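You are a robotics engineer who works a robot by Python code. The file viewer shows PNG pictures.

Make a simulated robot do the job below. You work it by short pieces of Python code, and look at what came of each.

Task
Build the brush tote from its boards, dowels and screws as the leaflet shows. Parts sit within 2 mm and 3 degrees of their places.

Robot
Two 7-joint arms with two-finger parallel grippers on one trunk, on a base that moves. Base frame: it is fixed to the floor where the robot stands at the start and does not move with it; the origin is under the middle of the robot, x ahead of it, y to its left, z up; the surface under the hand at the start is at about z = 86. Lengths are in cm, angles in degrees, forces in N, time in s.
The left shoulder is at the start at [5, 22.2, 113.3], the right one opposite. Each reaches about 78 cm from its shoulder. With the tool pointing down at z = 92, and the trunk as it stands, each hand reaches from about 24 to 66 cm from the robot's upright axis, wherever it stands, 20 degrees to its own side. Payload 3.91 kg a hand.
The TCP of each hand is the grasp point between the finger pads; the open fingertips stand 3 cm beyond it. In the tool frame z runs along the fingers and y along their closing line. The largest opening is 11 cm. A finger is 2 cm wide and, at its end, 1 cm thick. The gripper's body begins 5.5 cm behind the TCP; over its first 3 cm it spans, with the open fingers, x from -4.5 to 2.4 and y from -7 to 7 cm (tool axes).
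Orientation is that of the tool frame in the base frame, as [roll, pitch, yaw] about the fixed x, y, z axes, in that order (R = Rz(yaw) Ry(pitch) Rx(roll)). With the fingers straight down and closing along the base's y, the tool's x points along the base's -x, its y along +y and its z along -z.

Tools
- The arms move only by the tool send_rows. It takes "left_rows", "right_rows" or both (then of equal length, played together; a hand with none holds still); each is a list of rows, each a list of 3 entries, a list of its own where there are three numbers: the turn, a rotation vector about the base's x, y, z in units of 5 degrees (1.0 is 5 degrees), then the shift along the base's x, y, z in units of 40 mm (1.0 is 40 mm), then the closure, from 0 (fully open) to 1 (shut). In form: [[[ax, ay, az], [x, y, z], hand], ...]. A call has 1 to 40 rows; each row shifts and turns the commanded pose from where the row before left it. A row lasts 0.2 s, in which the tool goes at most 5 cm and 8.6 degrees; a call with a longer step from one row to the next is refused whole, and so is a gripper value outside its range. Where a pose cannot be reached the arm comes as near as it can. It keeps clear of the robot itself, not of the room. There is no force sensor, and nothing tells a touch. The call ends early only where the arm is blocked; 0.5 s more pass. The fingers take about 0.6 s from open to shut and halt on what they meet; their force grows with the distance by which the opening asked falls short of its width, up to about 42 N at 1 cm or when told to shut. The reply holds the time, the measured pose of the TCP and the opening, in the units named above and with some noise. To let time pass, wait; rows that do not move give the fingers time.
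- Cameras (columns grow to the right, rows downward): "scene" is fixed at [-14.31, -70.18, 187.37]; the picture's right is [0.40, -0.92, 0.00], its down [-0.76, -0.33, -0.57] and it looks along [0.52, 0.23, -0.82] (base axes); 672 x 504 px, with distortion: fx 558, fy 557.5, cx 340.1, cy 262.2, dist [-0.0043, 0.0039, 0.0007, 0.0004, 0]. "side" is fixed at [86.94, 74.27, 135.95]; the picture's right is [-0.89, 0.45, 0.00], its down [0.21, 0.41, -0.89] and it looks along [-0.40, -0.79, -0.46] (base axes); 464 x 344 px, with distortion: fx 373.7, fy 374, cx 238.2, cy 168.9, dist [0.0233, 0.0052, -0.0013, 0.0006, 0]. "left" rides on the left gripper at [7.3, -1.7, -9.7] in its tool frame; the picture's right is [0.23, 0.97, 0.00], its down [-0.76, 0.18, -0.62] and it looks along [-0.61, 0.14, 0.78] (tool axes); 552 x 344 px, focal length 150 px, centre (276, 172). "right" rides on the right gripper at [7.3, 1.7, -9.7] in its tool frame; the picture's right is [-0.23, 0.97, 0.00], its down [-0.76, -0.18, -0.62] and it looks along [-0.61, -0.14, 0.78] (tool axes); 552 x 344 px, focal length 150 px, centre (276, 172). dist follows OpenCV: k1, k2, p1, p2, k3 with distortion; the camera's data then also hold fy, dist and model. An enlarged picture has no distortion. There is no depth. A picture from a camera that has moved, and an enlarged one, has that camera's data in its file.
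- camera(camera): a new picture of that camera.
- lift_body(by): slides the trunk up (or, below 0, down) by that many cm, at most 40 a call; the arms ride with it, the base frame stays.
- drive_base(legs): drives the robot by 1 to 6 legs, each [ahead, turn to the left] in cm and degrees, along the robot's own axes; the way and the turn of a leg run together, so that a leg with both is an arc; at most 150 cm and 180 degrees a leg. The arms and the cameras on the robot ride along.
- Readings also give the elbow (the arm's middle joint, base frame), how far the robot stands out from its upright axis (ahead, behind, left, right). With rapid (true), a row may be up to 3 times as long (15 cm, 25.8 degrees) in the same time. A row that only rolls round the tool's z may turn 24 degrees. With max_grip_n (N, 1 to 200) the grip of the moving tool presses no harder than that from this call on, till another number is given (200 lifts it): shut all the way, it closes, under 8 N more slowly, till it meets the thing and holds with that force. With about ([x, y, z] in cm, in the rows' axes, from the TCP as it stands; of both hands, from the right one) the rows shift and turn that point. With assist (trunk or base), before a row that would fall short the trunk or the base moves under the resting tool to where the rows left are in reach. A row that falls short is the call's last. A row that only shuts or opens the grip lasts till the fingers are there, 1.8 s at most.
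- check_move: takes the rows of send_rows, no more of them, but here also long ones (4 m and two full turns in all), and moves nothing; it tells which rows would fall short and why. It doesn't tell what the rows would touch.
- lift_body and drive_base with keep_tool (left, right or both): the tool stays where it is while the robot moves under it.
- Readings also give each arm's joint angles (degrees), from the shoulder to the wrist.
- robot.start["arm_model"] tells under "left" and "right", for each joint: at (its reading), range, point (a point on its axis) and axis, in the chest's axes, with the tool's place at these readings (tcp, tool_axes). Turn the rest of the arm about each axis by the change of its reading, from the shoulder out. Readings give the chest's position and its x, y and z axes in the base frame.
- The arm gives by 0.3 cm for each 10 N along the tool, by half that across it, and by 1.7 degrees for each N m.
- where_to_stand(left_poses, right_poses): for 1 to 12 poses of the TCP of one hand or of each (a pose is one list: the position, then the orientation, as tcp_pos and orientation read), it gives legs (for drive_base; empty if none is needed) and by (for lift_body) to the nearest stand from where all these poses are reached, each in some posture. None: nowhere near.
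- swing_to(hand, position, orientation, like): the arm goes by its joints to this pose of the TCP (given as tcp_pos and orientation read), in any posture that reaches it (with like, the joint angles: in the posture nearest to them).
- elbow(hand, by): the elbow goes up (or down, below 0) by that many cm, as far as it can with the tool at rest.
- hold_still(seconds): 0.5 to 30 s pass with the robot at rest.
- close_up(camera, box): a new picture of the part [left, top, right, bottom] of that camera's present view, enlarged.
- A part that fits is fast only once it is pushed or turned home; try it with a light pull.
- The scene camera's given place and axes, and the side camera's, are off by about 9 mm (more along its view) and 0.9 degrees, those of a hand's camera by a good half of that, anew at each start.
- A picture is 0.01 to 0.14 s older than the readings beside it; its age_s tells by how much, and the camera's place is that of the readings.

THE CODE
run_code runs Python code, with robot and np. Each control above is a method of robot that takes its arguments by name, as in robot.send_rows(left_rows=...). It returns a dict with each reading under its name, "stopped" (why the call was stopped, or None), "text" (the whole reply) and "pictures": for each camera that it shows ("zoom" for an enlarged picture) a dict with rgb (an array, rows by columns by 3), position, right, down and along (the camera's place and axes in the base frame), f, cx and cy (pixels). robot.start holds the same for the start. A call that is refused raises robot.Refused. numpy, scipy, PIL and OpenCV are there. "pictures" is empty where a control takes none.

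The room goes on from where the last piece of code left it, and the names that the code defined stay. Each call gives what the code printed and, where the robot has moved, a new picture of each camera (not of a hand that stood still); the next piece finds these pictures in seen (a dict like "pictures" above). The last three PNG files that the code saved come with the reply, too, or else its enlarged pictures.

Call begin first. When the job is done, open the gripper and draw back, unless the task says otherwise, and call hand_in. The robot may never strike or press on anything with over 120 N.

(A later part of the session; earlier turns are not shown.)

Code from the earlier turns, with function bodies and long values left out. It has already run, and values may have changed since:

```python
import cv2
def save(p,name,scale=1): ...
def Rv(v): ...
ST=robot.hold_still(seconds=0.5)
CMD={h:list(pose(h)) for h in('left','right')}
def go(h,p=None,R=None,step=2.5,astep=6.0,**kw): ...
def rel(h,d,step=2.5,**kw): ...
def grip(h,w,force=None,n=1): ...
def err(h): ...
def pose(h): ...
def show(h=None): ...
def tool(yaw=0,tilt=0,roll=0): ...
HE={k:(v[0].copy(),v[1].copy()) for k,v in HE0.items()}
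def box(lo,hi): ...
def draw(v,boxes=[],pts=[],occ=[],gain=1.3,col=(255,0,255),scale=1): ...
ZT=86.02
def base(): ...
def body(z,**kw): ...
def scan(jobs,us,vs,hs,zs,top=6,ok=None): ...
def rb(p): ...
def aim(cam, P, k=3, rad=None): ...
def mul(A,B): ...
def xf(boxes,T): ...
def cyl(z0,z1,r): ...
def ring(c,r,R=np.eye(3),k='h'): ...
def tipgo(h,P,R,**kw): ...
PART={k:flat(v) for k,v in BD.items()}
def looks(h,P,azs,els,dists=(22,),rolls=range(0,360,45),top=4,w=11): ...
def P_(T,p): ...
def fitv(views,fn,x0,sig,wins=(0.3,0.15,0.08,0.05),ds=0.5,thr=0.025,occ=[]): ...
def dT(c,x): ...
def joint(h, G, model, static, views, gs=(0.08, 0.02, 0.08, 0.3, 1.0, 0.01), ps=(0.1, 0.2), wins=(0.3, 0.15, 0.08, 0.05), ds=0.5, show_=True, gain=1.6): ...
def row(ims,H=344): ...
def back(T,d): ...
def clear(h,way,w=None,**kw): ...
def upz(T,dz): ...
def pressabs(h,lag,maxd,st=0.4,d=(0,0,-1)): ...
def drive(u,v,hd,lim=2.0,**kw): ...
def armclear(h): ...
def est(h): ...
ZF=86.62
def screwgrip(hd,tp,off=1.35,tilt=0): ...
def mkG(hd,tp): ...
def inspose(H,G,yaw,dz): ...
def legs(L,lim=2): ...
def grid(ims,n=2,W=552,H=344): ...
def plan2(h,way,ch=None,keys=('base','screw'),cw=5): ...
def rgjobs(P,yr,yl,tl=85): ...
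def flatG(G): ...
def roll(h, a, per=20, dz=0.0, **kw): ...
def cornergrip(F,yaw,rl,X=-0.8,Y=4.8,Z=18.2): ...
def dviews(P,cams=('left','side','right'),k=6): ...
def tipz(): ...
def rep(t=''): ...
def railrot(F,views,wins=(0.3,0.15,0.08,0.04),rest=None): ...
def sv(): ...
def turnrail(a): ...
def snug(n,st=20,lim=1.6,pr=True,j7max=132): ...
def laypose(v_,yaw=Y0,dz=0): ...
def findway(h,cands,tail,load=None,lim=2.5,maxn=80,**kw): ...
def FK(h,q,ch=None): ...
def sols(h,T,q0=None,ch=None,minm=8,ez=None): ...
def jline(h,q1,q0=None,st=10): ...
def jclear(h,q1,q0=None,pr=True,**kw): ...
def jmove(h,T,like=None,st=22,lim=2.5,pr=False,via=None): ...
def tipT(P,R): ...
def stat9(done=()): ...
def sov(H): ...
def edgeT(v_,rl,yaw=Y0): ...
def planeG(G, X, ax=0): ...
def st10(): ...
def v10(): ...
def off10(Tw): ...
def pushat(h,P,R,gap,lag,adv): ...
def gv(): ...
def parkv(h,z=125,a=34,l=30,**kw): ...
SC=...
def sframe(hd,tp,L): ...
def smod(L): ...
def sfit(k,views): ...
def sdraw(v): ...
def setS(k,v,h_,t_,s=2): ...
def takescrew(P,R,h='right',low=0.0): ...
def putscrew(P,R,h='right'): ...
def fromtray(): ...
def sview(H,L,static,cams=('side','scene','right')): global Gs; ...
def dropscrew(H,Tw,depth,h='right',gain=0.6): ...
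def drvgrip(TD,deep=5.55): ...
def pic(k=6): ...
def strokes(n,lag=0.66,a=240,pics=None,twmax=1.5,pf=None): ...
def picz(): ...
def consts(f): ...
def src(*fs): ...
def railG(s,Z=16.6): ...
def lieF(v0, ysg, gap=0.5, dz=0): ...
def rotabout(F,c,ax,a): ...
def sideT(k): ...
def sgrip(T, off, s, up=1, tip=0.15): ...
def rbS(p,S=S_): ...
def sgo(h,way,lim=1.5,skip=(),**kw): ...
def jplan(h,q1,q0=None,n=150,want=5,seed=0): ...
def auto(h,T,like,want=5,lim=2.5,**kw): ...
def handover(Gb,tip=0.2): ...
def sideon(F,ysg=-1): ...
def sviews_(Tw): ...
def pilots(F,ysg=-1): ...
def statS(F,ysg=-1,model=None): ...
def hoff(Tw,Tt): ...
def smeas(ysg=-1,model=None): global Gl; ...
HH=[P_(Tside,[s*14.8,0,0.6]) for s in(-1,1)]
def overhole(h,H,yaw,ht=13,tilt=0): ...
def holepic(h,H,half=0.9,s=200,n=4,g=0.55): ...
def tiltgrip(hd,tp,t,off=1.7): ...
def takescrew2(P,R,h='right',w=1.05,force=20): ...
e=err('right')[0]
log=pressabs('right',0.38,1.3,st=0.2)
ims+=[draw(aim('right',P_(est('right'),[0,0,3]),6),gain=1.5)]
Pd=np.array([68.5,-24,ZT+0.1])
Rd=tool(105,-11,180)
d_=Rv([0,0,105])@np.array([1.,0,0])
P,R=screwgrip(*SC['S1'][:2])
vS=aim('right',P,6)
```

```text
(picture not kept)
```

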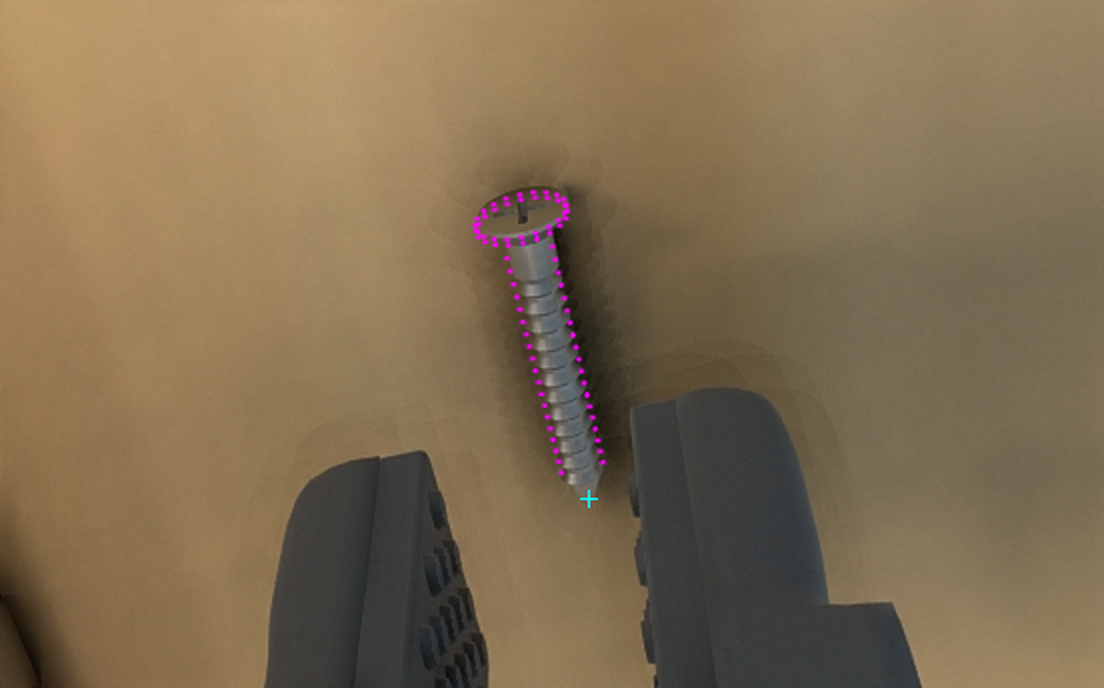

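```python
def take3(P,R,h='right',w=1.3):
    grip(h,w)
    tipgo(h,P+[0,0,1.6],R,step=1.2);tipgo(h,P+[0,0,0.7],R,step=0.7)
    e=err(h)[0];rel(h,-0.6*e*[1,1,0],free=False)
    im=sdraw(aim(h,P,6))
    log=pressabs(h,0.36,1.4,st=0.2);print('floor',(P_(pose(h),[0,0,3])-P).round(2))
    rel(h,[0,0,log[-1][1]-0.18],step=0.3,free=False);show(h)
    w=grip(h,0,force=20,n=2);T=est(h);rel(h,[0,0,2],step=0.8,free=False);print('w',w,ST[h+'_grip_width'])
    return [im,draw(aim(h,P_(est(h),[0,0,3]),6),gain=1.5)]
P,R=screwgrip(*SC['S1'][:2],off=1.3)
ims=take3(P,R)
Gs=mkG([1.3,0,2.66],[-1.7,0,2.84]); v=aim('right',P_(est('right'),[0,0,3]),6)
ims.append(draw(v,xf(smod(3.0),mul(est('right'),Gs)),gain=1.5))
save(grid(ims),'a.png')
```

```text
(adv,lag) 0.14,0.15 0.50,-0.01 0.47,0.22 0.79,0.10 0.83,0.26 0.83,0.46
floor [-0.1  -0.12 -0.04]
right [ 85.89 -23.71  89.58] err [-0.12 -0.19  0.18] [-0.1 -0.1 -0.1] w 1.31 q [ 69  84 -92  36 -72  75 -73]
w 0.27 0.27
at 2416 s; pictures: scene, right, side, t.png, a.png
```

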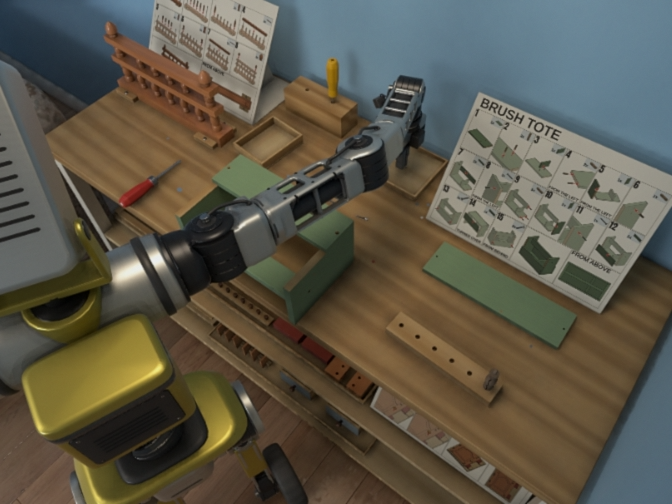

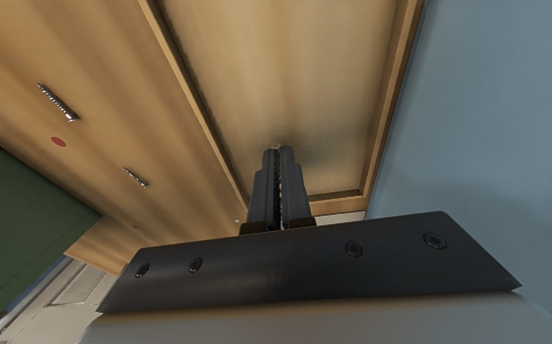

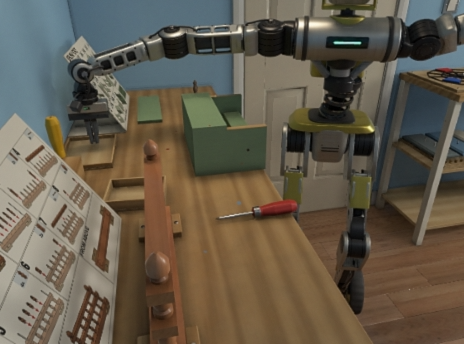

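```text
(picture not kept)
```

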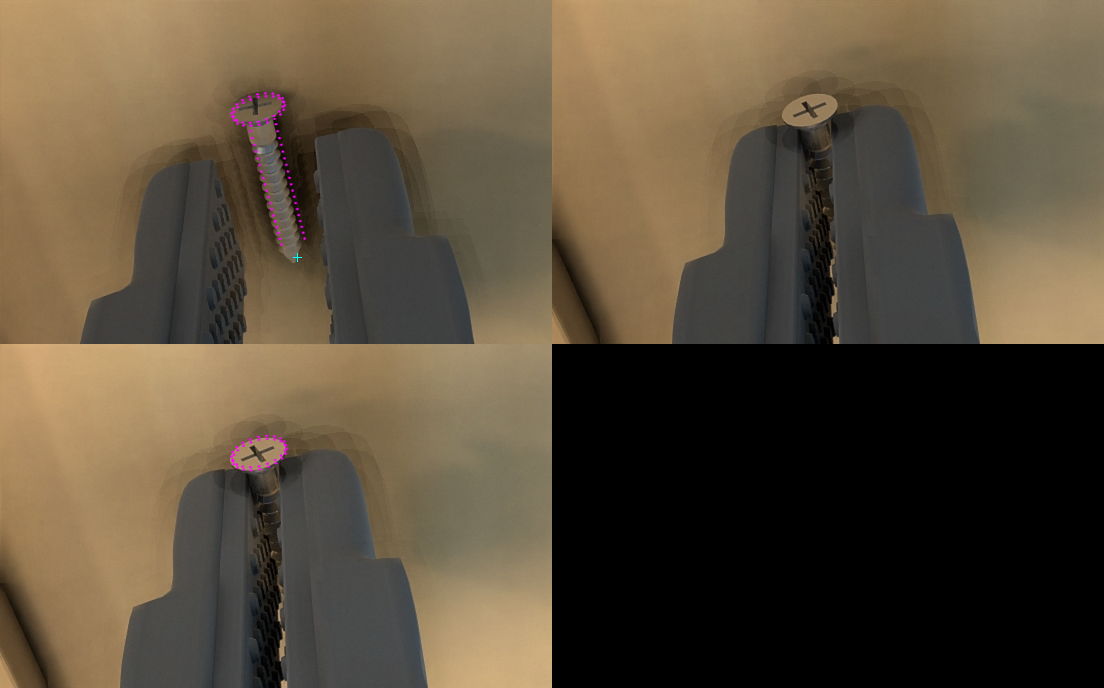

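```python
del SC['S1']
rel('right',[0,0,3],step=1.2)
sgo('right',[(np.array([80,-20,100.]),tool(70,0,180))],skip=('tray',)); body(121.7)
sgo('right',[(np.array([76,-12,110.]),tool(60,0,180)),(np.array([66,-3,120.]),tool(65,8,180)),(rb([37,-29,122]),tool(base()[2],6,180))])
drive(4,-17,0); show()
for yaw in (60,75,90):
    T=inspose(HH[0],Gs,yaw,0); print(yaw,T[0].round(1),plan2('right',[upz(T,8),T])[:2],round(clear('right',[upz(T,-0.5)],w=0.3,fingers=False,pr=False),1))
c=looks('left',HH[0]+[0,0,1],(100,120,150,180),(15,25),dists=(22,),rolls=(0,90,180,270),top=6,w=4)
```

```text
right [ 80.01 -20.23 100.14] err [ 0.01 -0.23  0.14] [-0.3 -0.1 -0.4] w 0.27 q [ 80  98 -78  70 -90  93 -30]
chest [  7.324 -20.193 121.69 ] [42.8, 29.3, 56.2, 73.3]
right [ 47.75   3.27 122.04] err [-0.02 -0.03  0.02] [0.1 0.1 0. ] w 0.27 q [111  66 -76 113 -73 112  52]
base [  3.6 -16.9   1.6] ([[0.0, -115.0], [-5.0, 0.0], [0.0, 47.0]], np.float64(12.9), 'rwall')
left [ 37.31  14.09 121.8 ] err [0. 0. 0.] [0. 0. 0.] w 4.06 q [ 151   69 -121  118  -64  100   46]
right [ 41.33 -45.09 121.98] err [0. 0. 0.] [0. 0. 0.] w 0.27 q [111  65 -76 112 -73 113  52]
60 [ 51.9 -31.4 102.1] (30.9, array([ 14.,  19.,   6., 113., -94.,  66., -46.])) 3.2
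75 [ 52.5 -31.7 102.1] (44.9, array([ 23.,  30.,  -4.,  99., -73.,  70., -58.])) 5.7
90 [ 53.2 -31.8 102.1] (50.8, array([  78.,   57.,  -93.,   83.,   -1.,   61., -104.])) 7.4
((120, 25, 22, 0), 34.3, np.float64(7.3), array([ 63.,  25., -60., 110.,  60., -62.,  13.]))
((100, 25, 22, 0), 41.4, np.float64(6.2), array([ 90.,  29., -90.,  91., 113., -40., -30.]))
((120, 15, 22, 0), 29.2, np.float64(5.5), array([  85.,   37.,  -93.,  115., -130.,   28., -142.]))
((150, 25, 22, 0), 24.7, np.float64(7.3), array([ 101.,   16., -100.,  119., -139.,   68.,  -93.]))
((100, 25, 22, 90), 26.8, np.float64(3.4), array([  35.,   20.,  -39.,  117., -124.,   61.,   75.]))
((100, 15, 22, 0), 47.8, np.float64(2.4), array([ 74.,  33., -78.,  94., 111., -38., -38.]))
at 2432 s; pictures: scene, right, left, side
```

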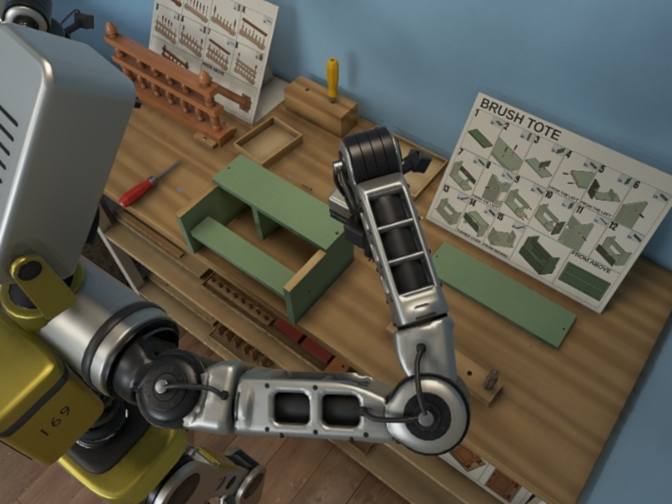

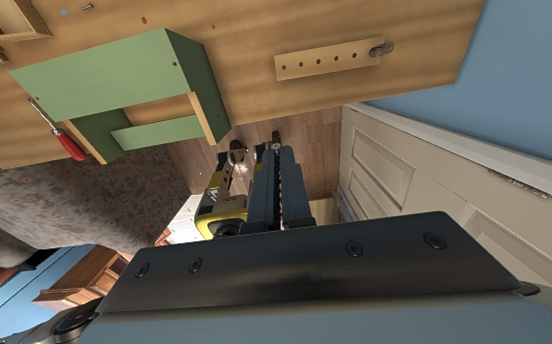

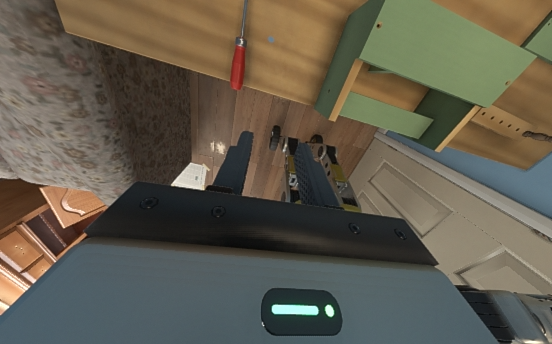

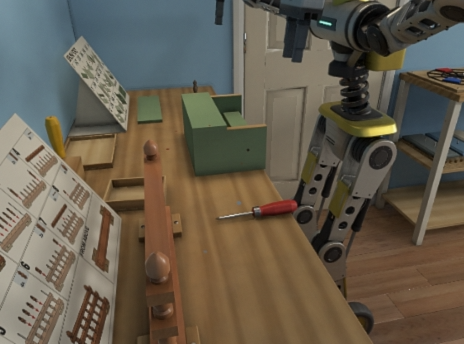

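```python
def camup(h,P,az,el,dist,tilt,dy=0):
    C=np.array(P,float)+dist*np.array([np.cos(np.radians(el))*np.cos(np.radians(az)),np.cos(np.radians(el))*np.sin(np.radians(az)),np.sin(np.radians(el))])
    R=tool(az+180+dy,tilt,180);return C-R@HE[h][0],R
Ti=inspose(HH[0],Gs,88,0)
sgo('right',[(np.array([50,-40,116.]),tool(60,45,180)),upz(Ti,8),upz(Ti,2)],step=2); print(armclear('right'))
TL=camup('left',HH[0]+[0,0,0.5],130,28,22,72); print(TL[0],plan2('left',[upz(TL,8),TL])[:2],clear('left',[TL]))
sgo('left',[(np.array([44,-3,116.]),tool(-30,40,180)),upz(back(TL,5),4),TL],lim=2); print(armclear('left'))
def sview2(h,H,static,L=3.0):
    global Gs
    o='left' if h=='right' else 'right'
    vv=[aim(o,H+[0,0,1.5],6),aim('side',H+[0,0,1.5],6),aim('scene',H+[0,0,1.5],6),aim(h,H+[0,0,1.5],1.5),aim(h,P_(mul(est(h),Gs),[0,0,L]),6)]
    Tw,Gs,ims=joint(h,Gs,smod(L),static+[ring(H,0.41,k='e')],vv,gs=(0.06,0.02,0.08,0.3,1.5,0.01),wins=(0.25,0.15,0.08),ds=0.25)
    print(' tip-hole',(Tw[0]-H).round(2),'lean',np.degrees(Tw[1][:2,2]).round(1));ims[0]=ims[0].copy();cv2.drawMarker(ims[0],tuple(int(a) for a in vv[0].proj(Tw[0])[0]),(0,255,255),cv2.MARKER_CROSS,7,1);return Tw,ims
Tw,ims=sview2('right',HH[0],PART['base']); save(grid(ims),'a.png')
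```

```text
right [ 53.21 -31.8  104.06] err [ 0.05 -0.02 -0.02] [ 0.  -0.1  0.1] w 0.27 q [ 51  52 -62  79 -21  63 -98]
(np.float64(10.8), 'spindle')
near left {'base': 0.9}
[ 43.997 -20.608 101.626] (12.0, array([  35.,   24.,  -51.,  132.,   24.,  -59., -155.])) 0.8642596214761169
near left {'base': 0.9}
Traceback (most recent call last):
  File "code311", line 8, in <module>
    sgo('left',[(np.array([44,-3,116.]),tool(-30,40,180)),upz(back(TL,5),4),TL],lim=2); print(armclear('left'))
    ~~~^^^^^^^^^^^^^^^^^^^^^^^^^^^^^^^^^^^^^^^^^^^^^^^^^^^^^^^^^^^^^^^^^^^^^^^^^^^^^^^
  File "code278", line 6, in sgo
    c=clear(h,[CMD[h]]+way,load=LOAD[h],skip=skip); assert c>lim,c
                                                           ^^^^^
AssertionError: 0.8642596214761169
at 2437 s; pictures: scene, right, side
```

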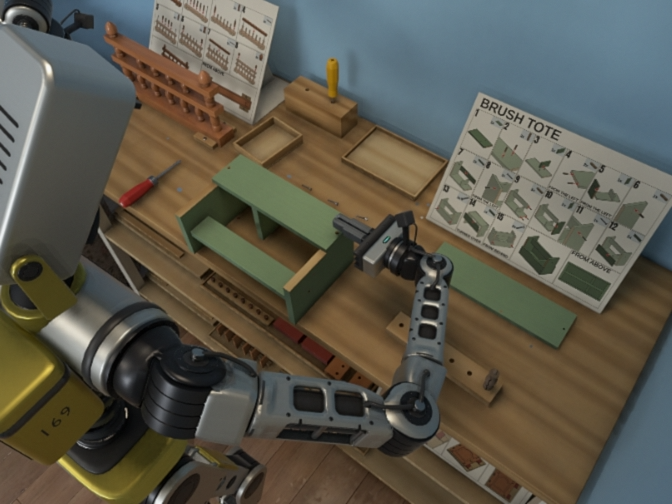

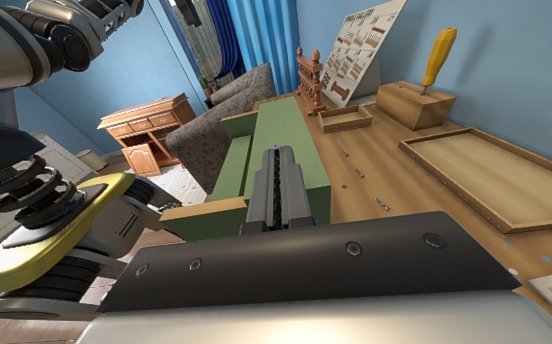

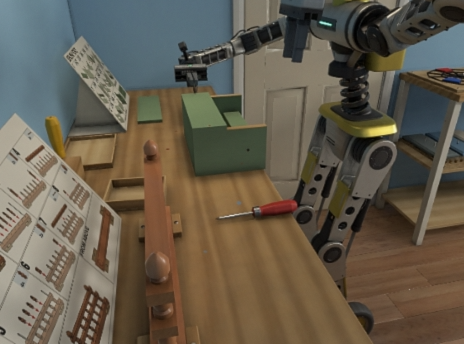

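```python
def sview2(h,H,static,L=3.0):
    global Gs
    o='left' if h=='right' else 'right'
    vv=[aim(o,H+[0,0,1.5],6),aim('side',H+[0,0,1.5],6),aim('scene',H+[0,0,1.5],6),aim(h,H+[0,0,1.5],1.5),aim(h,P_(mul(est(h),Gs),[0,0,L]),6)]
    Tw,Gs,ims=joint(h,Gs,smod(L),static+[ring(H,0.41,k='e')],vv,gs=(0.06,0.02,0.08,0.3,1.5,0.01),wins=(0.25,0.15,0.08),ds=0.25)
    print(' tip-hole',(Tw[0]-H).round(2),'lean',np.degrees(Tw[1][:2,2]).round(1));return Tw,ims
TL=camup('left',HH[0]+[0,0,0.5],115,31,27,78); print(TL[0],plan2('left',[upz(TL,8),TL])[:2],clear('left',[TL]))
sgo('left',[(np.array([46,0,116.]),tool(-35,40,180)),upz(back(TL,4),4),TL],lim=2); print(armclear('left'))
Tw,ims=sview2('right',HH[0],PART['base']); save(grid(ims),'a.png')
```

```text
[ 45.321 -15.995 105.991] (16.7, array([  24.,   12.,  -18.,  127., -119.,   69.,  -18.])) 2.516011398436675
left [ 45.12 -15.84 105.89] err [-0.12  0.09 -0.06] [-0.   0.   0.1] w 4.06 q [  62   50  -84  122 -146   10   34]
(np.float64(5.4), 'base')
 joint n 1502 med 0.013 hand [ 0.15  0.1   0.   -0.08  0.21 -0.02] grasp [ 0.12 -0.   -0.16 -0.01  0.99 -0.  ]
 tip-hole [ 0.22 -0.08  2.13] lean [ 0.  -0.9]
at 2441 s; pictures: scene, left, side, t.png, a.png
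```

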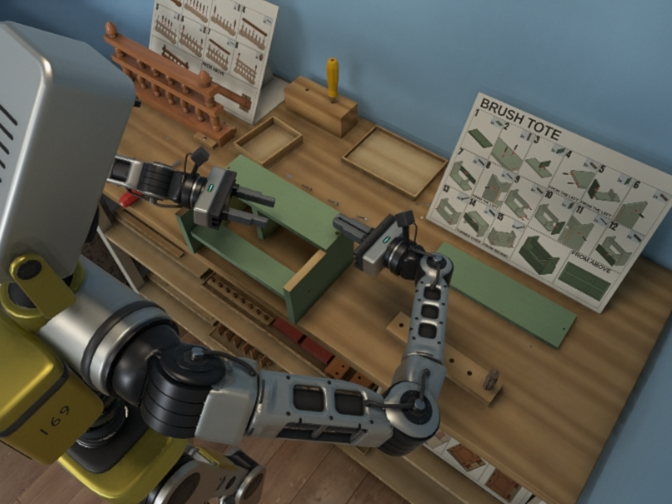

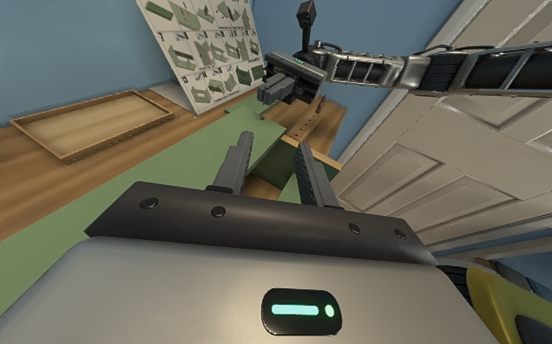

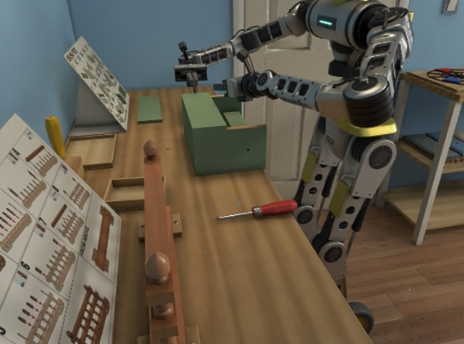

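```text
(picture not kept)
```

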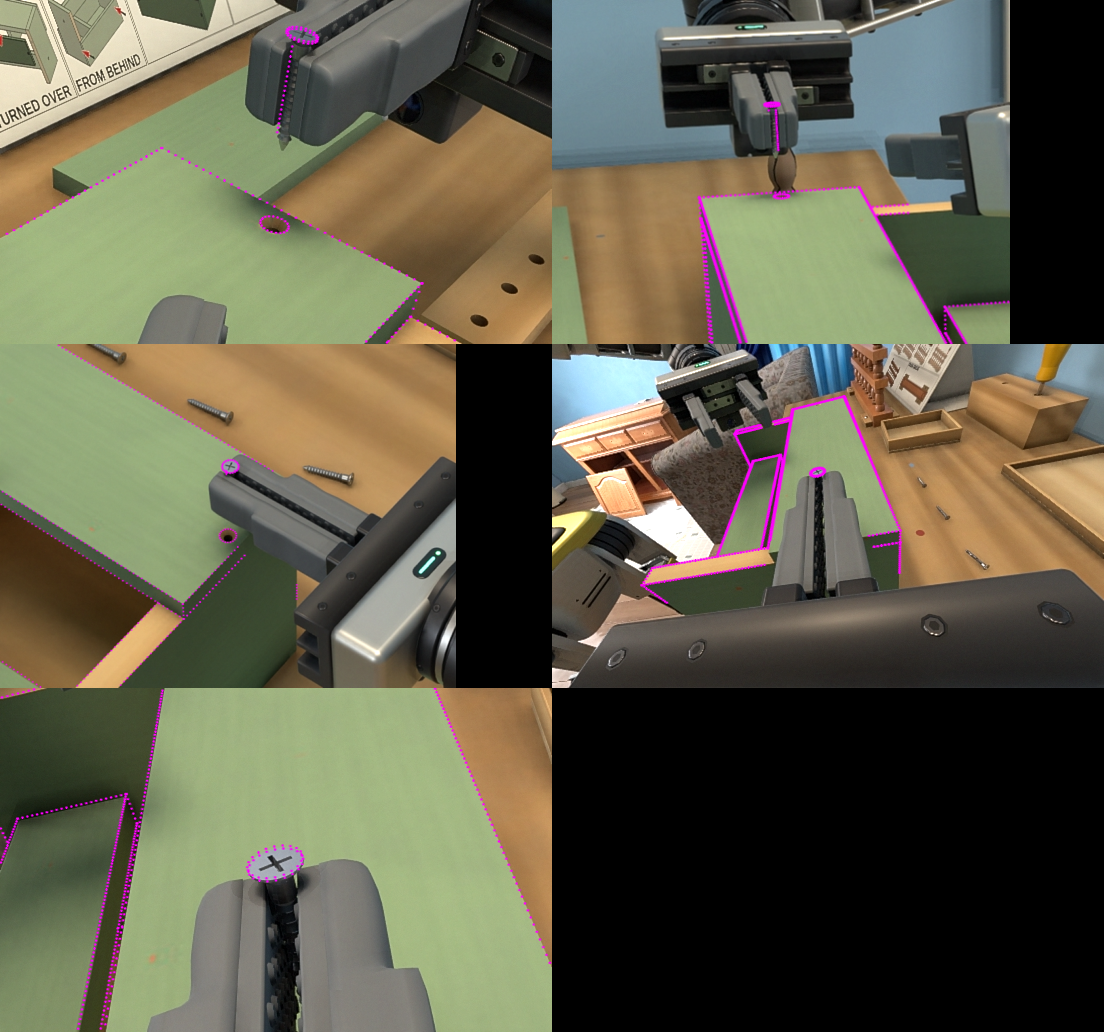

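```python
H=HH[0]; d=H+[0,0,0.3]-Tw[0]; rel('right',d,step=0.6,free=False); show('right')
Tw,ims=sview2('right',H,PART['base']); save(grid(ims[:4]),'a.png')
v=aim('left',H+[0,0,0.5],6); save(draw(v,pts=[H,Tw[0]],gain=1.6,scale=2)[150:550,300:800],'b.png',1.5)
```

```text
right [ 53.05 -31.75 102.4 ] err [ 0.11 -0.05  0.16] [ 0.  -0.1  0.2] w 0.27 q [  49   51  -62   78  -22   63 -100]
 joint n 1309 med 0.010 hand [ 0.12  0.22 -0.05 -0.11  0.21 -0.08] grasp [ 0.03 -0.   -0.07 -0.01 -0.22 -0.  ]
 tip-hole [-0.    0.03  0.38] lean [ 0.  -0.7]
at 2443 s; pictures: scene, right, side, a.png, t.png, b.png
```

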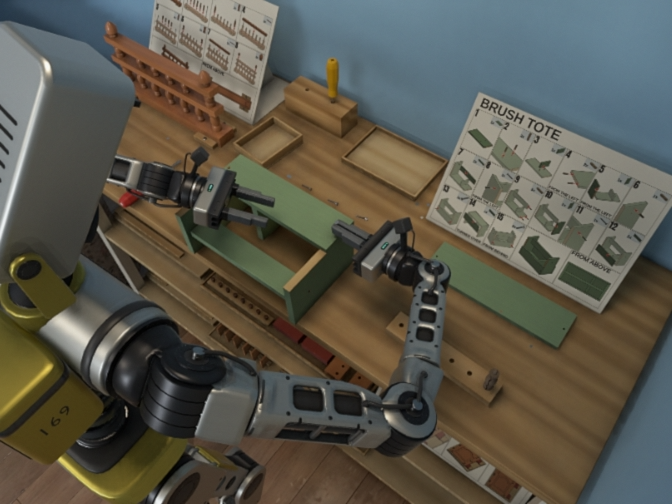

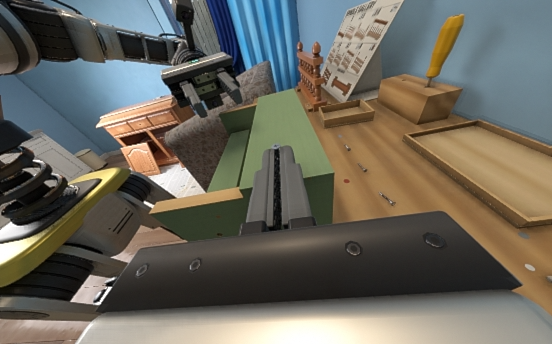

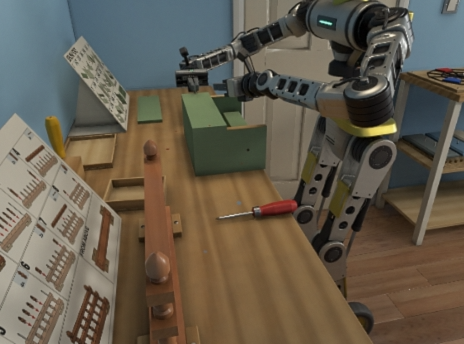

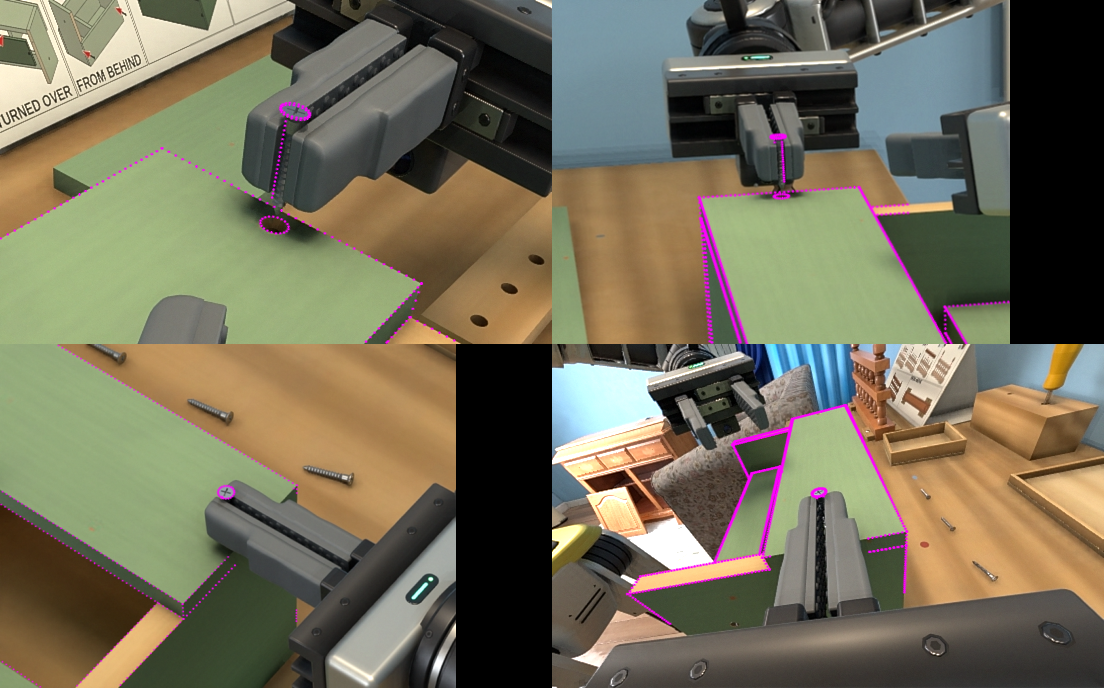

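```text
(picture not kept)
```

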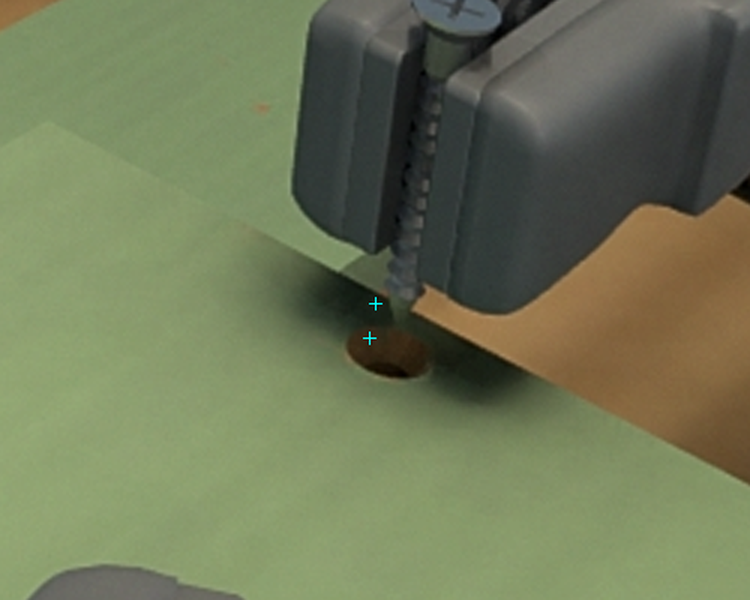

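```python
def lower(h,dz,st=0.22):
    z0=pose(h)[0].copy()
    for k in range(10):
        adv=z0[2]-pose(h)[0][2]
        if adv>dz-0.06: break
        dl=(z0-pose(h)[0])[:2]
        rel(h,[0.5*dl[0],0.5*dl[1],-min(st,dz-adv+0.02)],step=0.25,free=False,tol=2); print((pose(h)[0]-z0).round(2),err(h)[0].round(2))
        if err(h)[0][2]>0.33: print('touch');break
lower('right',0.85)
ims=[draw(aim('left',H+[0,0,1],6),gain=1.6),draw(aim('side',H+[0,0,1],6),gain=1.6)]
save(row(ims),'a.png')
```

```text
[ 0.07  0.14 -0.17] [0.18 0.09 0.21]
[ 0.02 -0.07 -0.59] [ 0.17 -0.04  0.01]
[ 0.02 -0.01 -0.68] [ 0.18 -0.02  0.14]
[-0.08  0.07 -0.91] [0.09 0.05 0.1 ]
at 2445 s; pictures: scene, right, side, t.png, a.png
```

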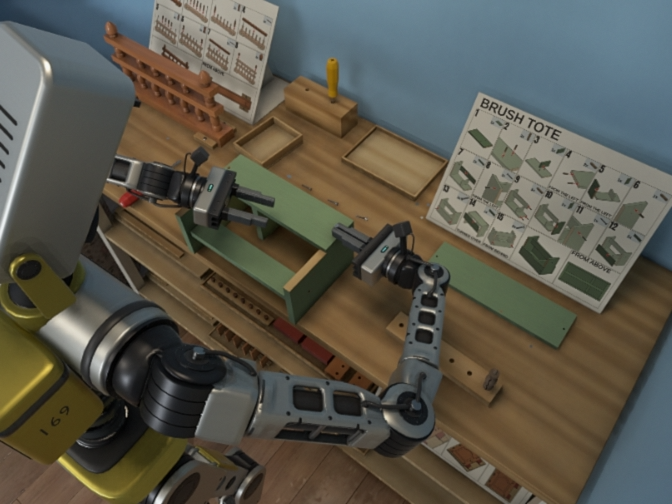

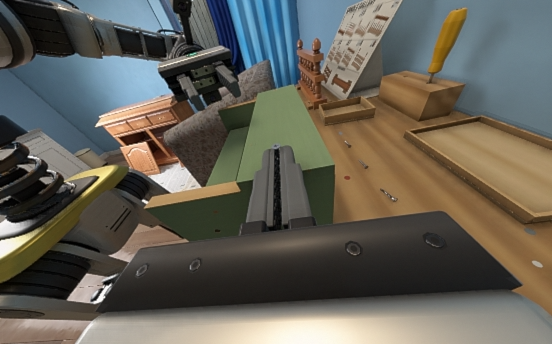

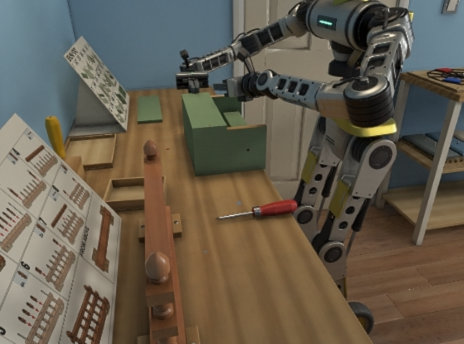

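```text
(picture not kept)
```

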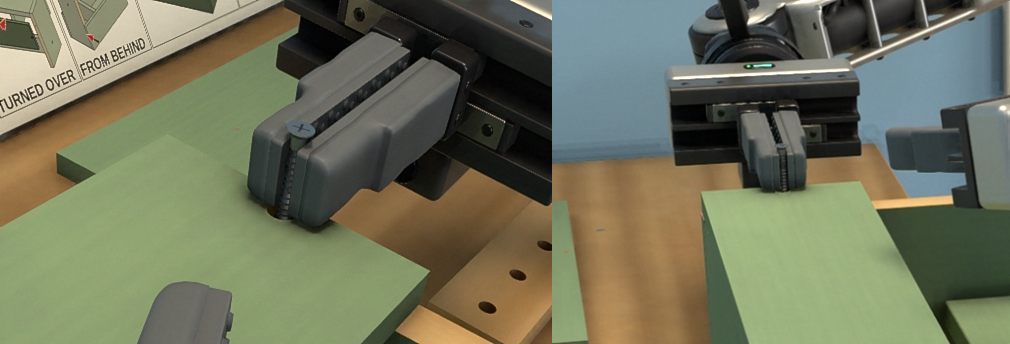

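```python
print(grip('right',0.62,n=3)); ims=[draw(aim('left',H+[0,0,1],6),gain=1.6)]
print(grip('right',1.05,n=3)); ims+=[draw(aim('left',H+[0,0,1],6),gain=1.6)]
save(row(ims),'a.png')
```

```text
0.7
1.02
at 2446 s; pictures: scene, right, side, t.png, a.png
```

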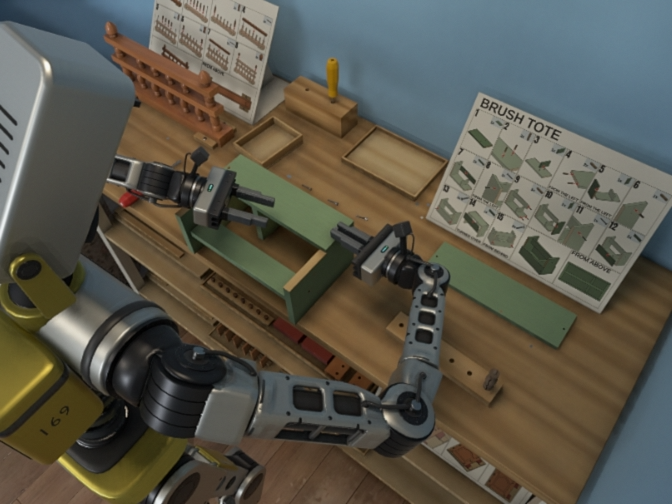

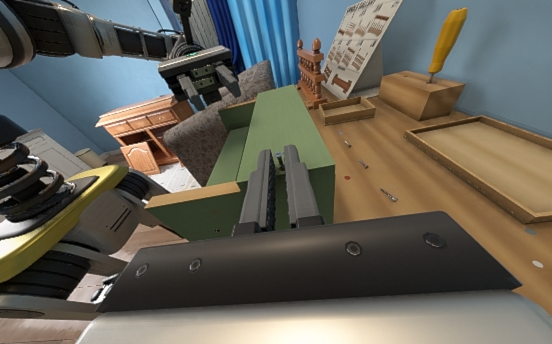

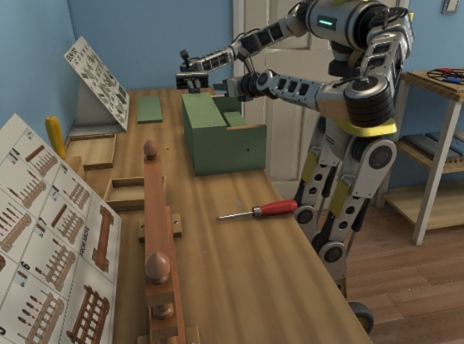

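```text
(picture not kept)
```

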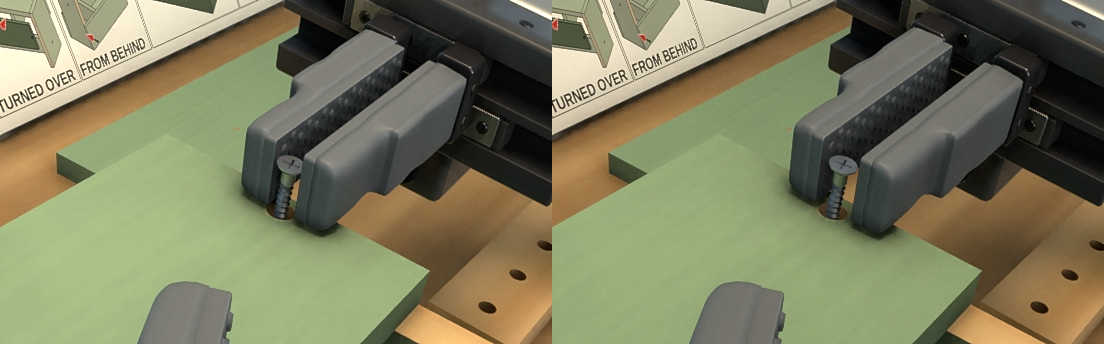

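```python
grip('right',2.0); go('right',*upz(back(CMD['right'],3),0.6),step=1); go('right',*upz(back(CMD['right'],5),3),step=1.5)
def proud(H,vv,static,x0=1.55,L=3.0):
    def fn(x,k): return xf(static+xf(smod(L)[1:]+[cyl(L-x[0]+0.05,L-0.3,0.195)],(H+[x[1],x[2],x[0]-L],np.eye(3)))+[ring(H,0.41,k='e')],dT(H,np.r_[x[3+3*k:6+3*k],0,0,0]))
    x,n,med=fitv(vv,fn,np.r_[x0,0,0,np.zeros(3*len(vv))],[0.3,0.05,0.05]+[0.15]*3*len(vv),wins=(0.3,0.15,0.08,0.05),ds=0.3)
    print(' proud %.2f head offset'%x[0],x[1:3].round(2),n,round(med,3)); return x,[draw(v,fn(x,k),gain=1.6) for k,v in enumerate(vv)]
vv=[aim(c,H+[0,0,0.8],6) for c in ('left','right','scene','side')]
x,ims=proud(H,vv,PART['base']); save(grid(ims),'a.png')
```

```text
proud 1.56 head offset [-0.07  0.09] 797 0.007
at 2449 s; pictures: scene, right, side, t.png, a.png
```

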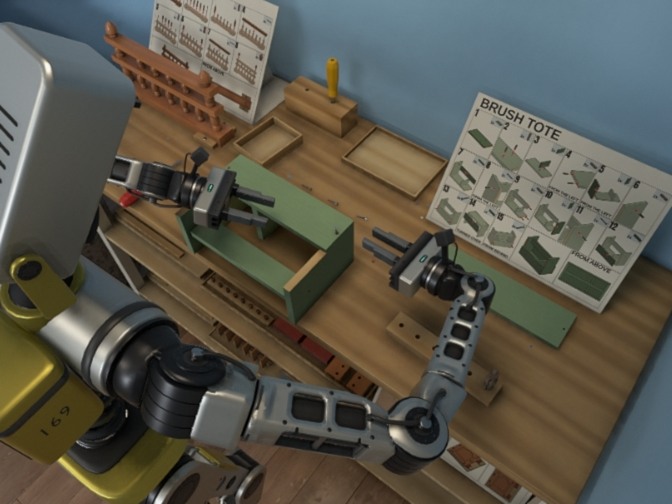

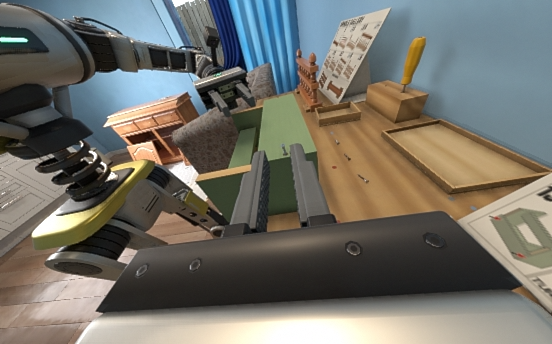

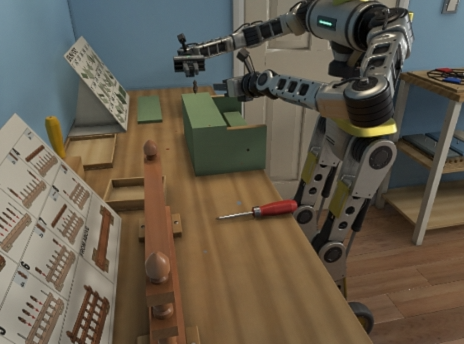

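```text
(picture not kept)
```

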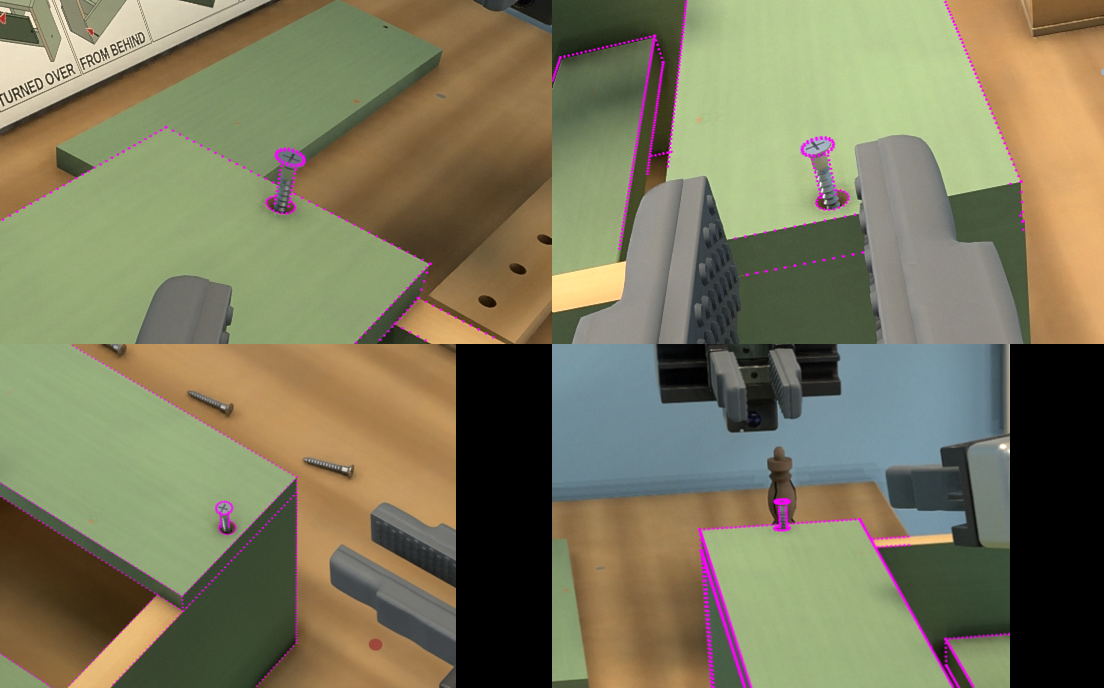

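```python
PART['screw']=[box(HH[0]-[0.5,0.5,0],HH[0]+[0.5,0.5,1.7])]
sgo('right',[upz(back(CMD['right'],2),6),(np.array([48,-42,118.]),tool(55,45,180))])
sgo('left',[upz(back(CMD['left'],4),5),(np.array([46,0,116.]),tool(-35,40,180))])
ZF0=ZF; ZF=ZT
P,R=screwgrip(*SC['S2'][:2],off=1.3)
Ti=inspose(HH[1],mkG([1.3,0,2.66],[-1.7,0,2.84]),-92,0)
r=scan([('left',[tipT(P+[0,0,18],R),tipT(P,R)]),('left',[upz(Ti,8),Ti])],(3.6,6),(-17,-12,-7),(-15,-25,-35),(121.7,),top=6)
```

```text
right [ 48.02 -41.88 118.16] err [0.02 0.1  0.13] [ 0.   0.  -0.3] w 2.01 q [ 81  79 -61 115 -70  66 -18]
left [ 46.09   0.22 115.98] err [ 0.07  0.16 -0.01] [-0.1 -0.1  0.1] w 4.06 q [103  65 -86 129 -96  63  32]
31.0 (6, -12, -25, 121.7) [(31.0, [108, 40, -114, 68, 108, -84, 139]), (41.1, [-18, 55, 29, 103, -39, 74, -75])]
30.3 (3.6, -17, -25, 121.7) [(30.3, [108, 44, -116, 63, 108, -85, 131]), (36.4, [-25, 65, 30, 91, -27, 79, -86])]
30.1 (6, -7, -25, 121.7) [(30.1, [105, 32, -112, 61, -72, 85, -39]), (36.5, [-4, 42, 25, 108, -56, 76, -63])]
29.7 (3.6, -12, -25, 121.7) [(29.7, [106, 36, -113, 58, 108, -85, 134]), (45.4, [-19, 65, 22, 97, -28, 70, -84])]
29.6 (3.6, -7, -25, 121.7) [(29.6, [106, 27, -117, 51, -66, 84, -46]), (42.3, [-3, 53, 16, 102, -46, 70, -71])]
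29.6 (3.6, -7, -35, 121.7) [(29.6, [110, 46, -117, 67, -72, 84, -39]), (37.6, [-20, 44, 42, 106, -50, 77, -67])]
at 2455 s; pictures: scene, right, left, side
```

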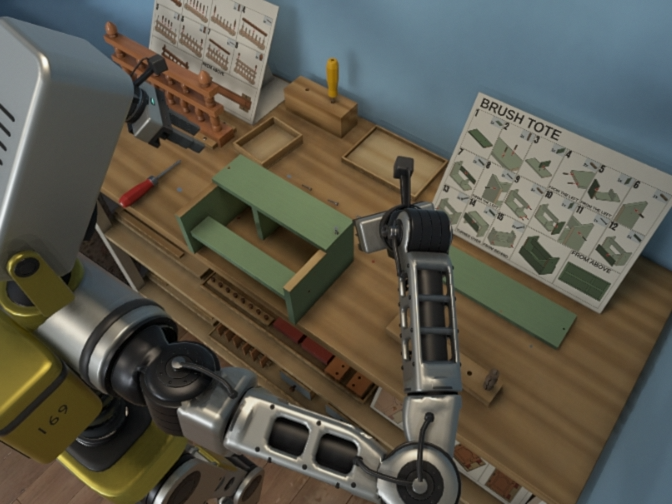

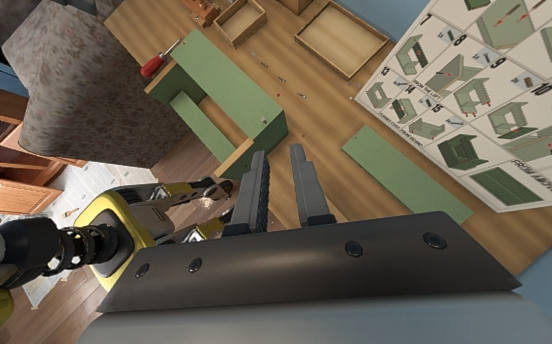

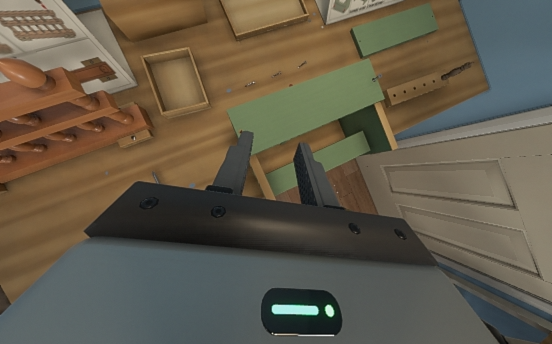

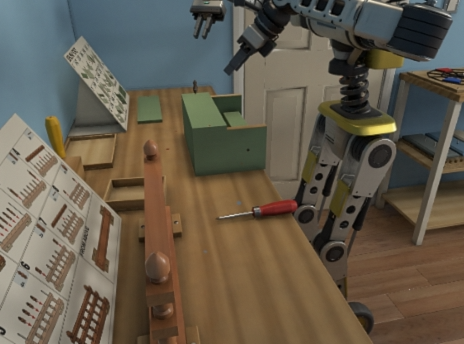

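```python
legs([[0,-25-base()[2]]]); grip('left',1.3)
sgo('left',[(np.array([62,-10,114.]),tool(-75,10,180)),tipT(P+[0,0,16],R),tipT(P+[0,0,3],R)]); print(armclear('left'))
vS=aim('left',P,6); save(sdraw(vS),'a.png',2)
```

```text
(np.float64(12.819118499485022), 'base')
base [  4.4 -17.1 -25. ]
left [68.29 -8.1  91.93] err [-0.12  0.03 -0.05] [-0.1  0.2  0.1] w 1.34 q [ 81  44 -97  61 -89  76 -48]
(np.float64(7.9), 'base')
at 2462 s; pictures: scene, right, left, side, t.png, a.png
```

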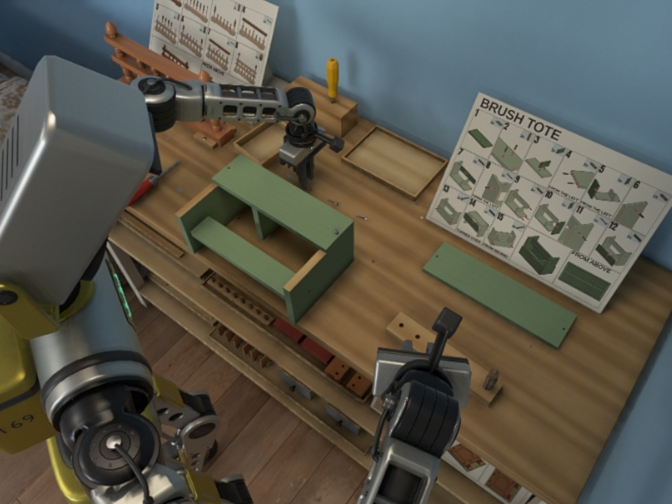

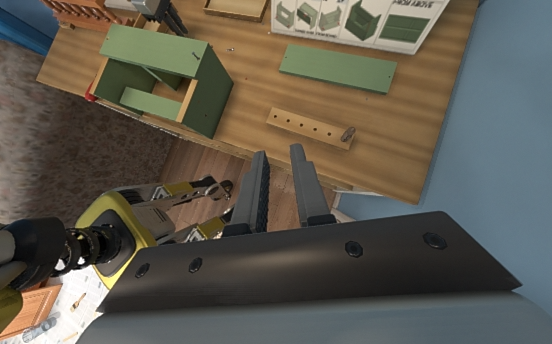

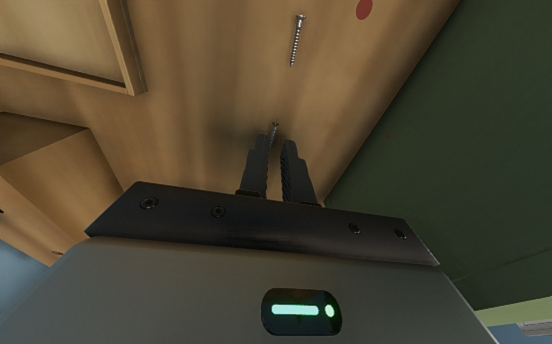

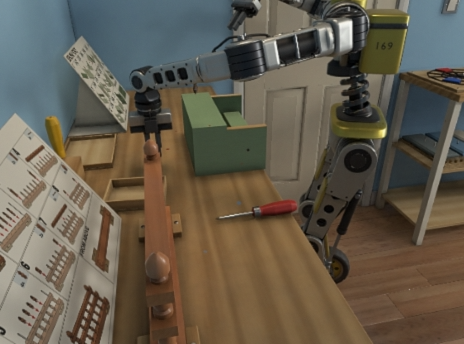

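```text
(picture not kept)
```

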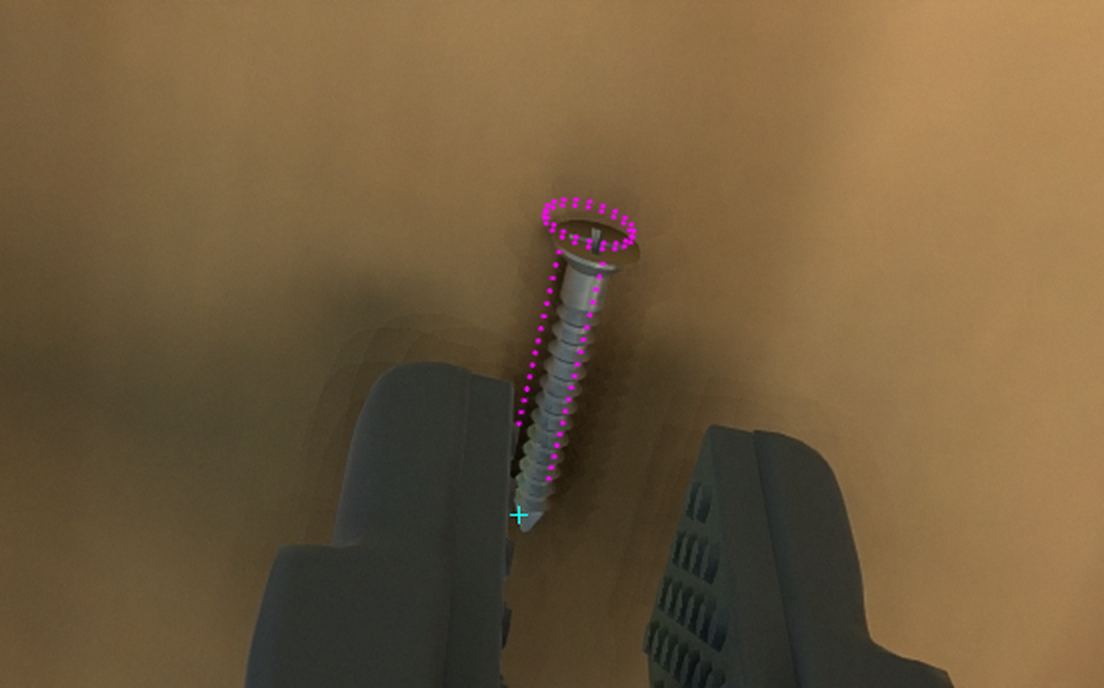

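```python
setS('S2',vS,(596,243),(526,532))
P,R=screwgrip(*SC['S2'][:2],off=1.25)
ims=take3(P,R,'left')
Gs=mkG([1.3,0,2.62],[-1.7,0,2.8]); v=aim('left',P_(est('left'),[0,0,3]),6)
ims.append(draw(v,xf(smod(3.0),mul(est('left'),Gs)),gain=1.5))
ims.append(draw(aim('scene',P,6),xf(smod(3.0),mul(est('left'),Gs)),gain=1.5))
save(grid(ims),'a.png')
```

```text
S2 [68.4  -9.27 86.4 ] [68.39 -6.27 86.19] 3.01
 (adv,lag) 0.18,-0.02 0.29,0.07 0.53,0.03 0.66,0.10 0.66,0.30 0.66,0.46
floor [-0.12  0.05 -0.01]
left [68.25 -7.96 89.01] err [-0.16  0.06  0.18] [-0.2 -0.4 -0.1] w 1.32 q [ 78  43 -97  59 -90  72 -49]
w 0.3 0.3
at 2469 s; pictures: scene, left, side, t.png, a.png
```

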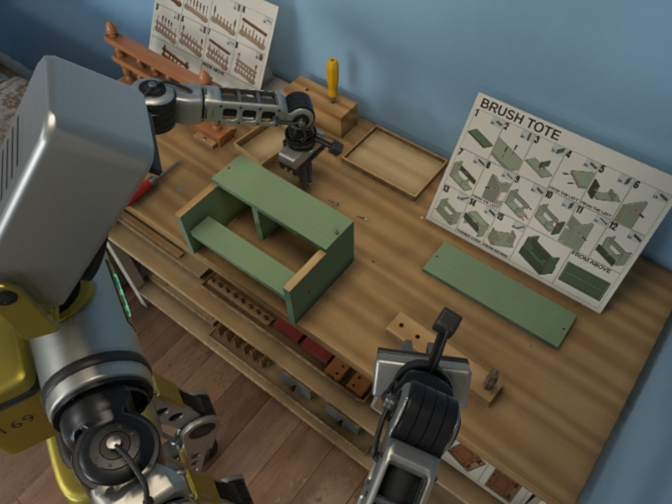

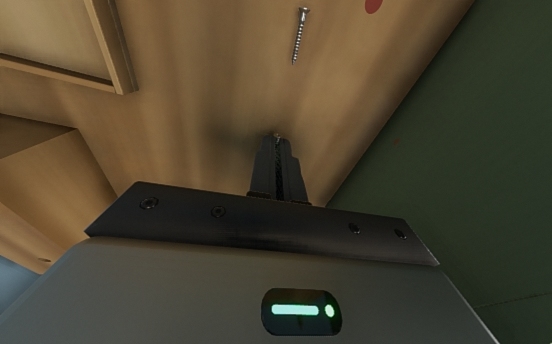

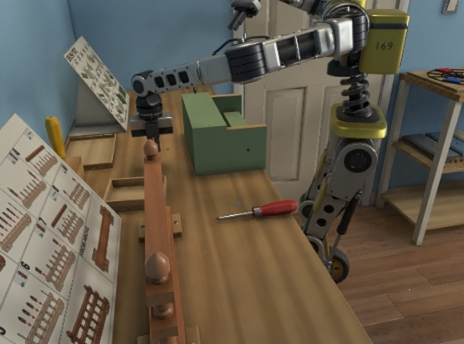

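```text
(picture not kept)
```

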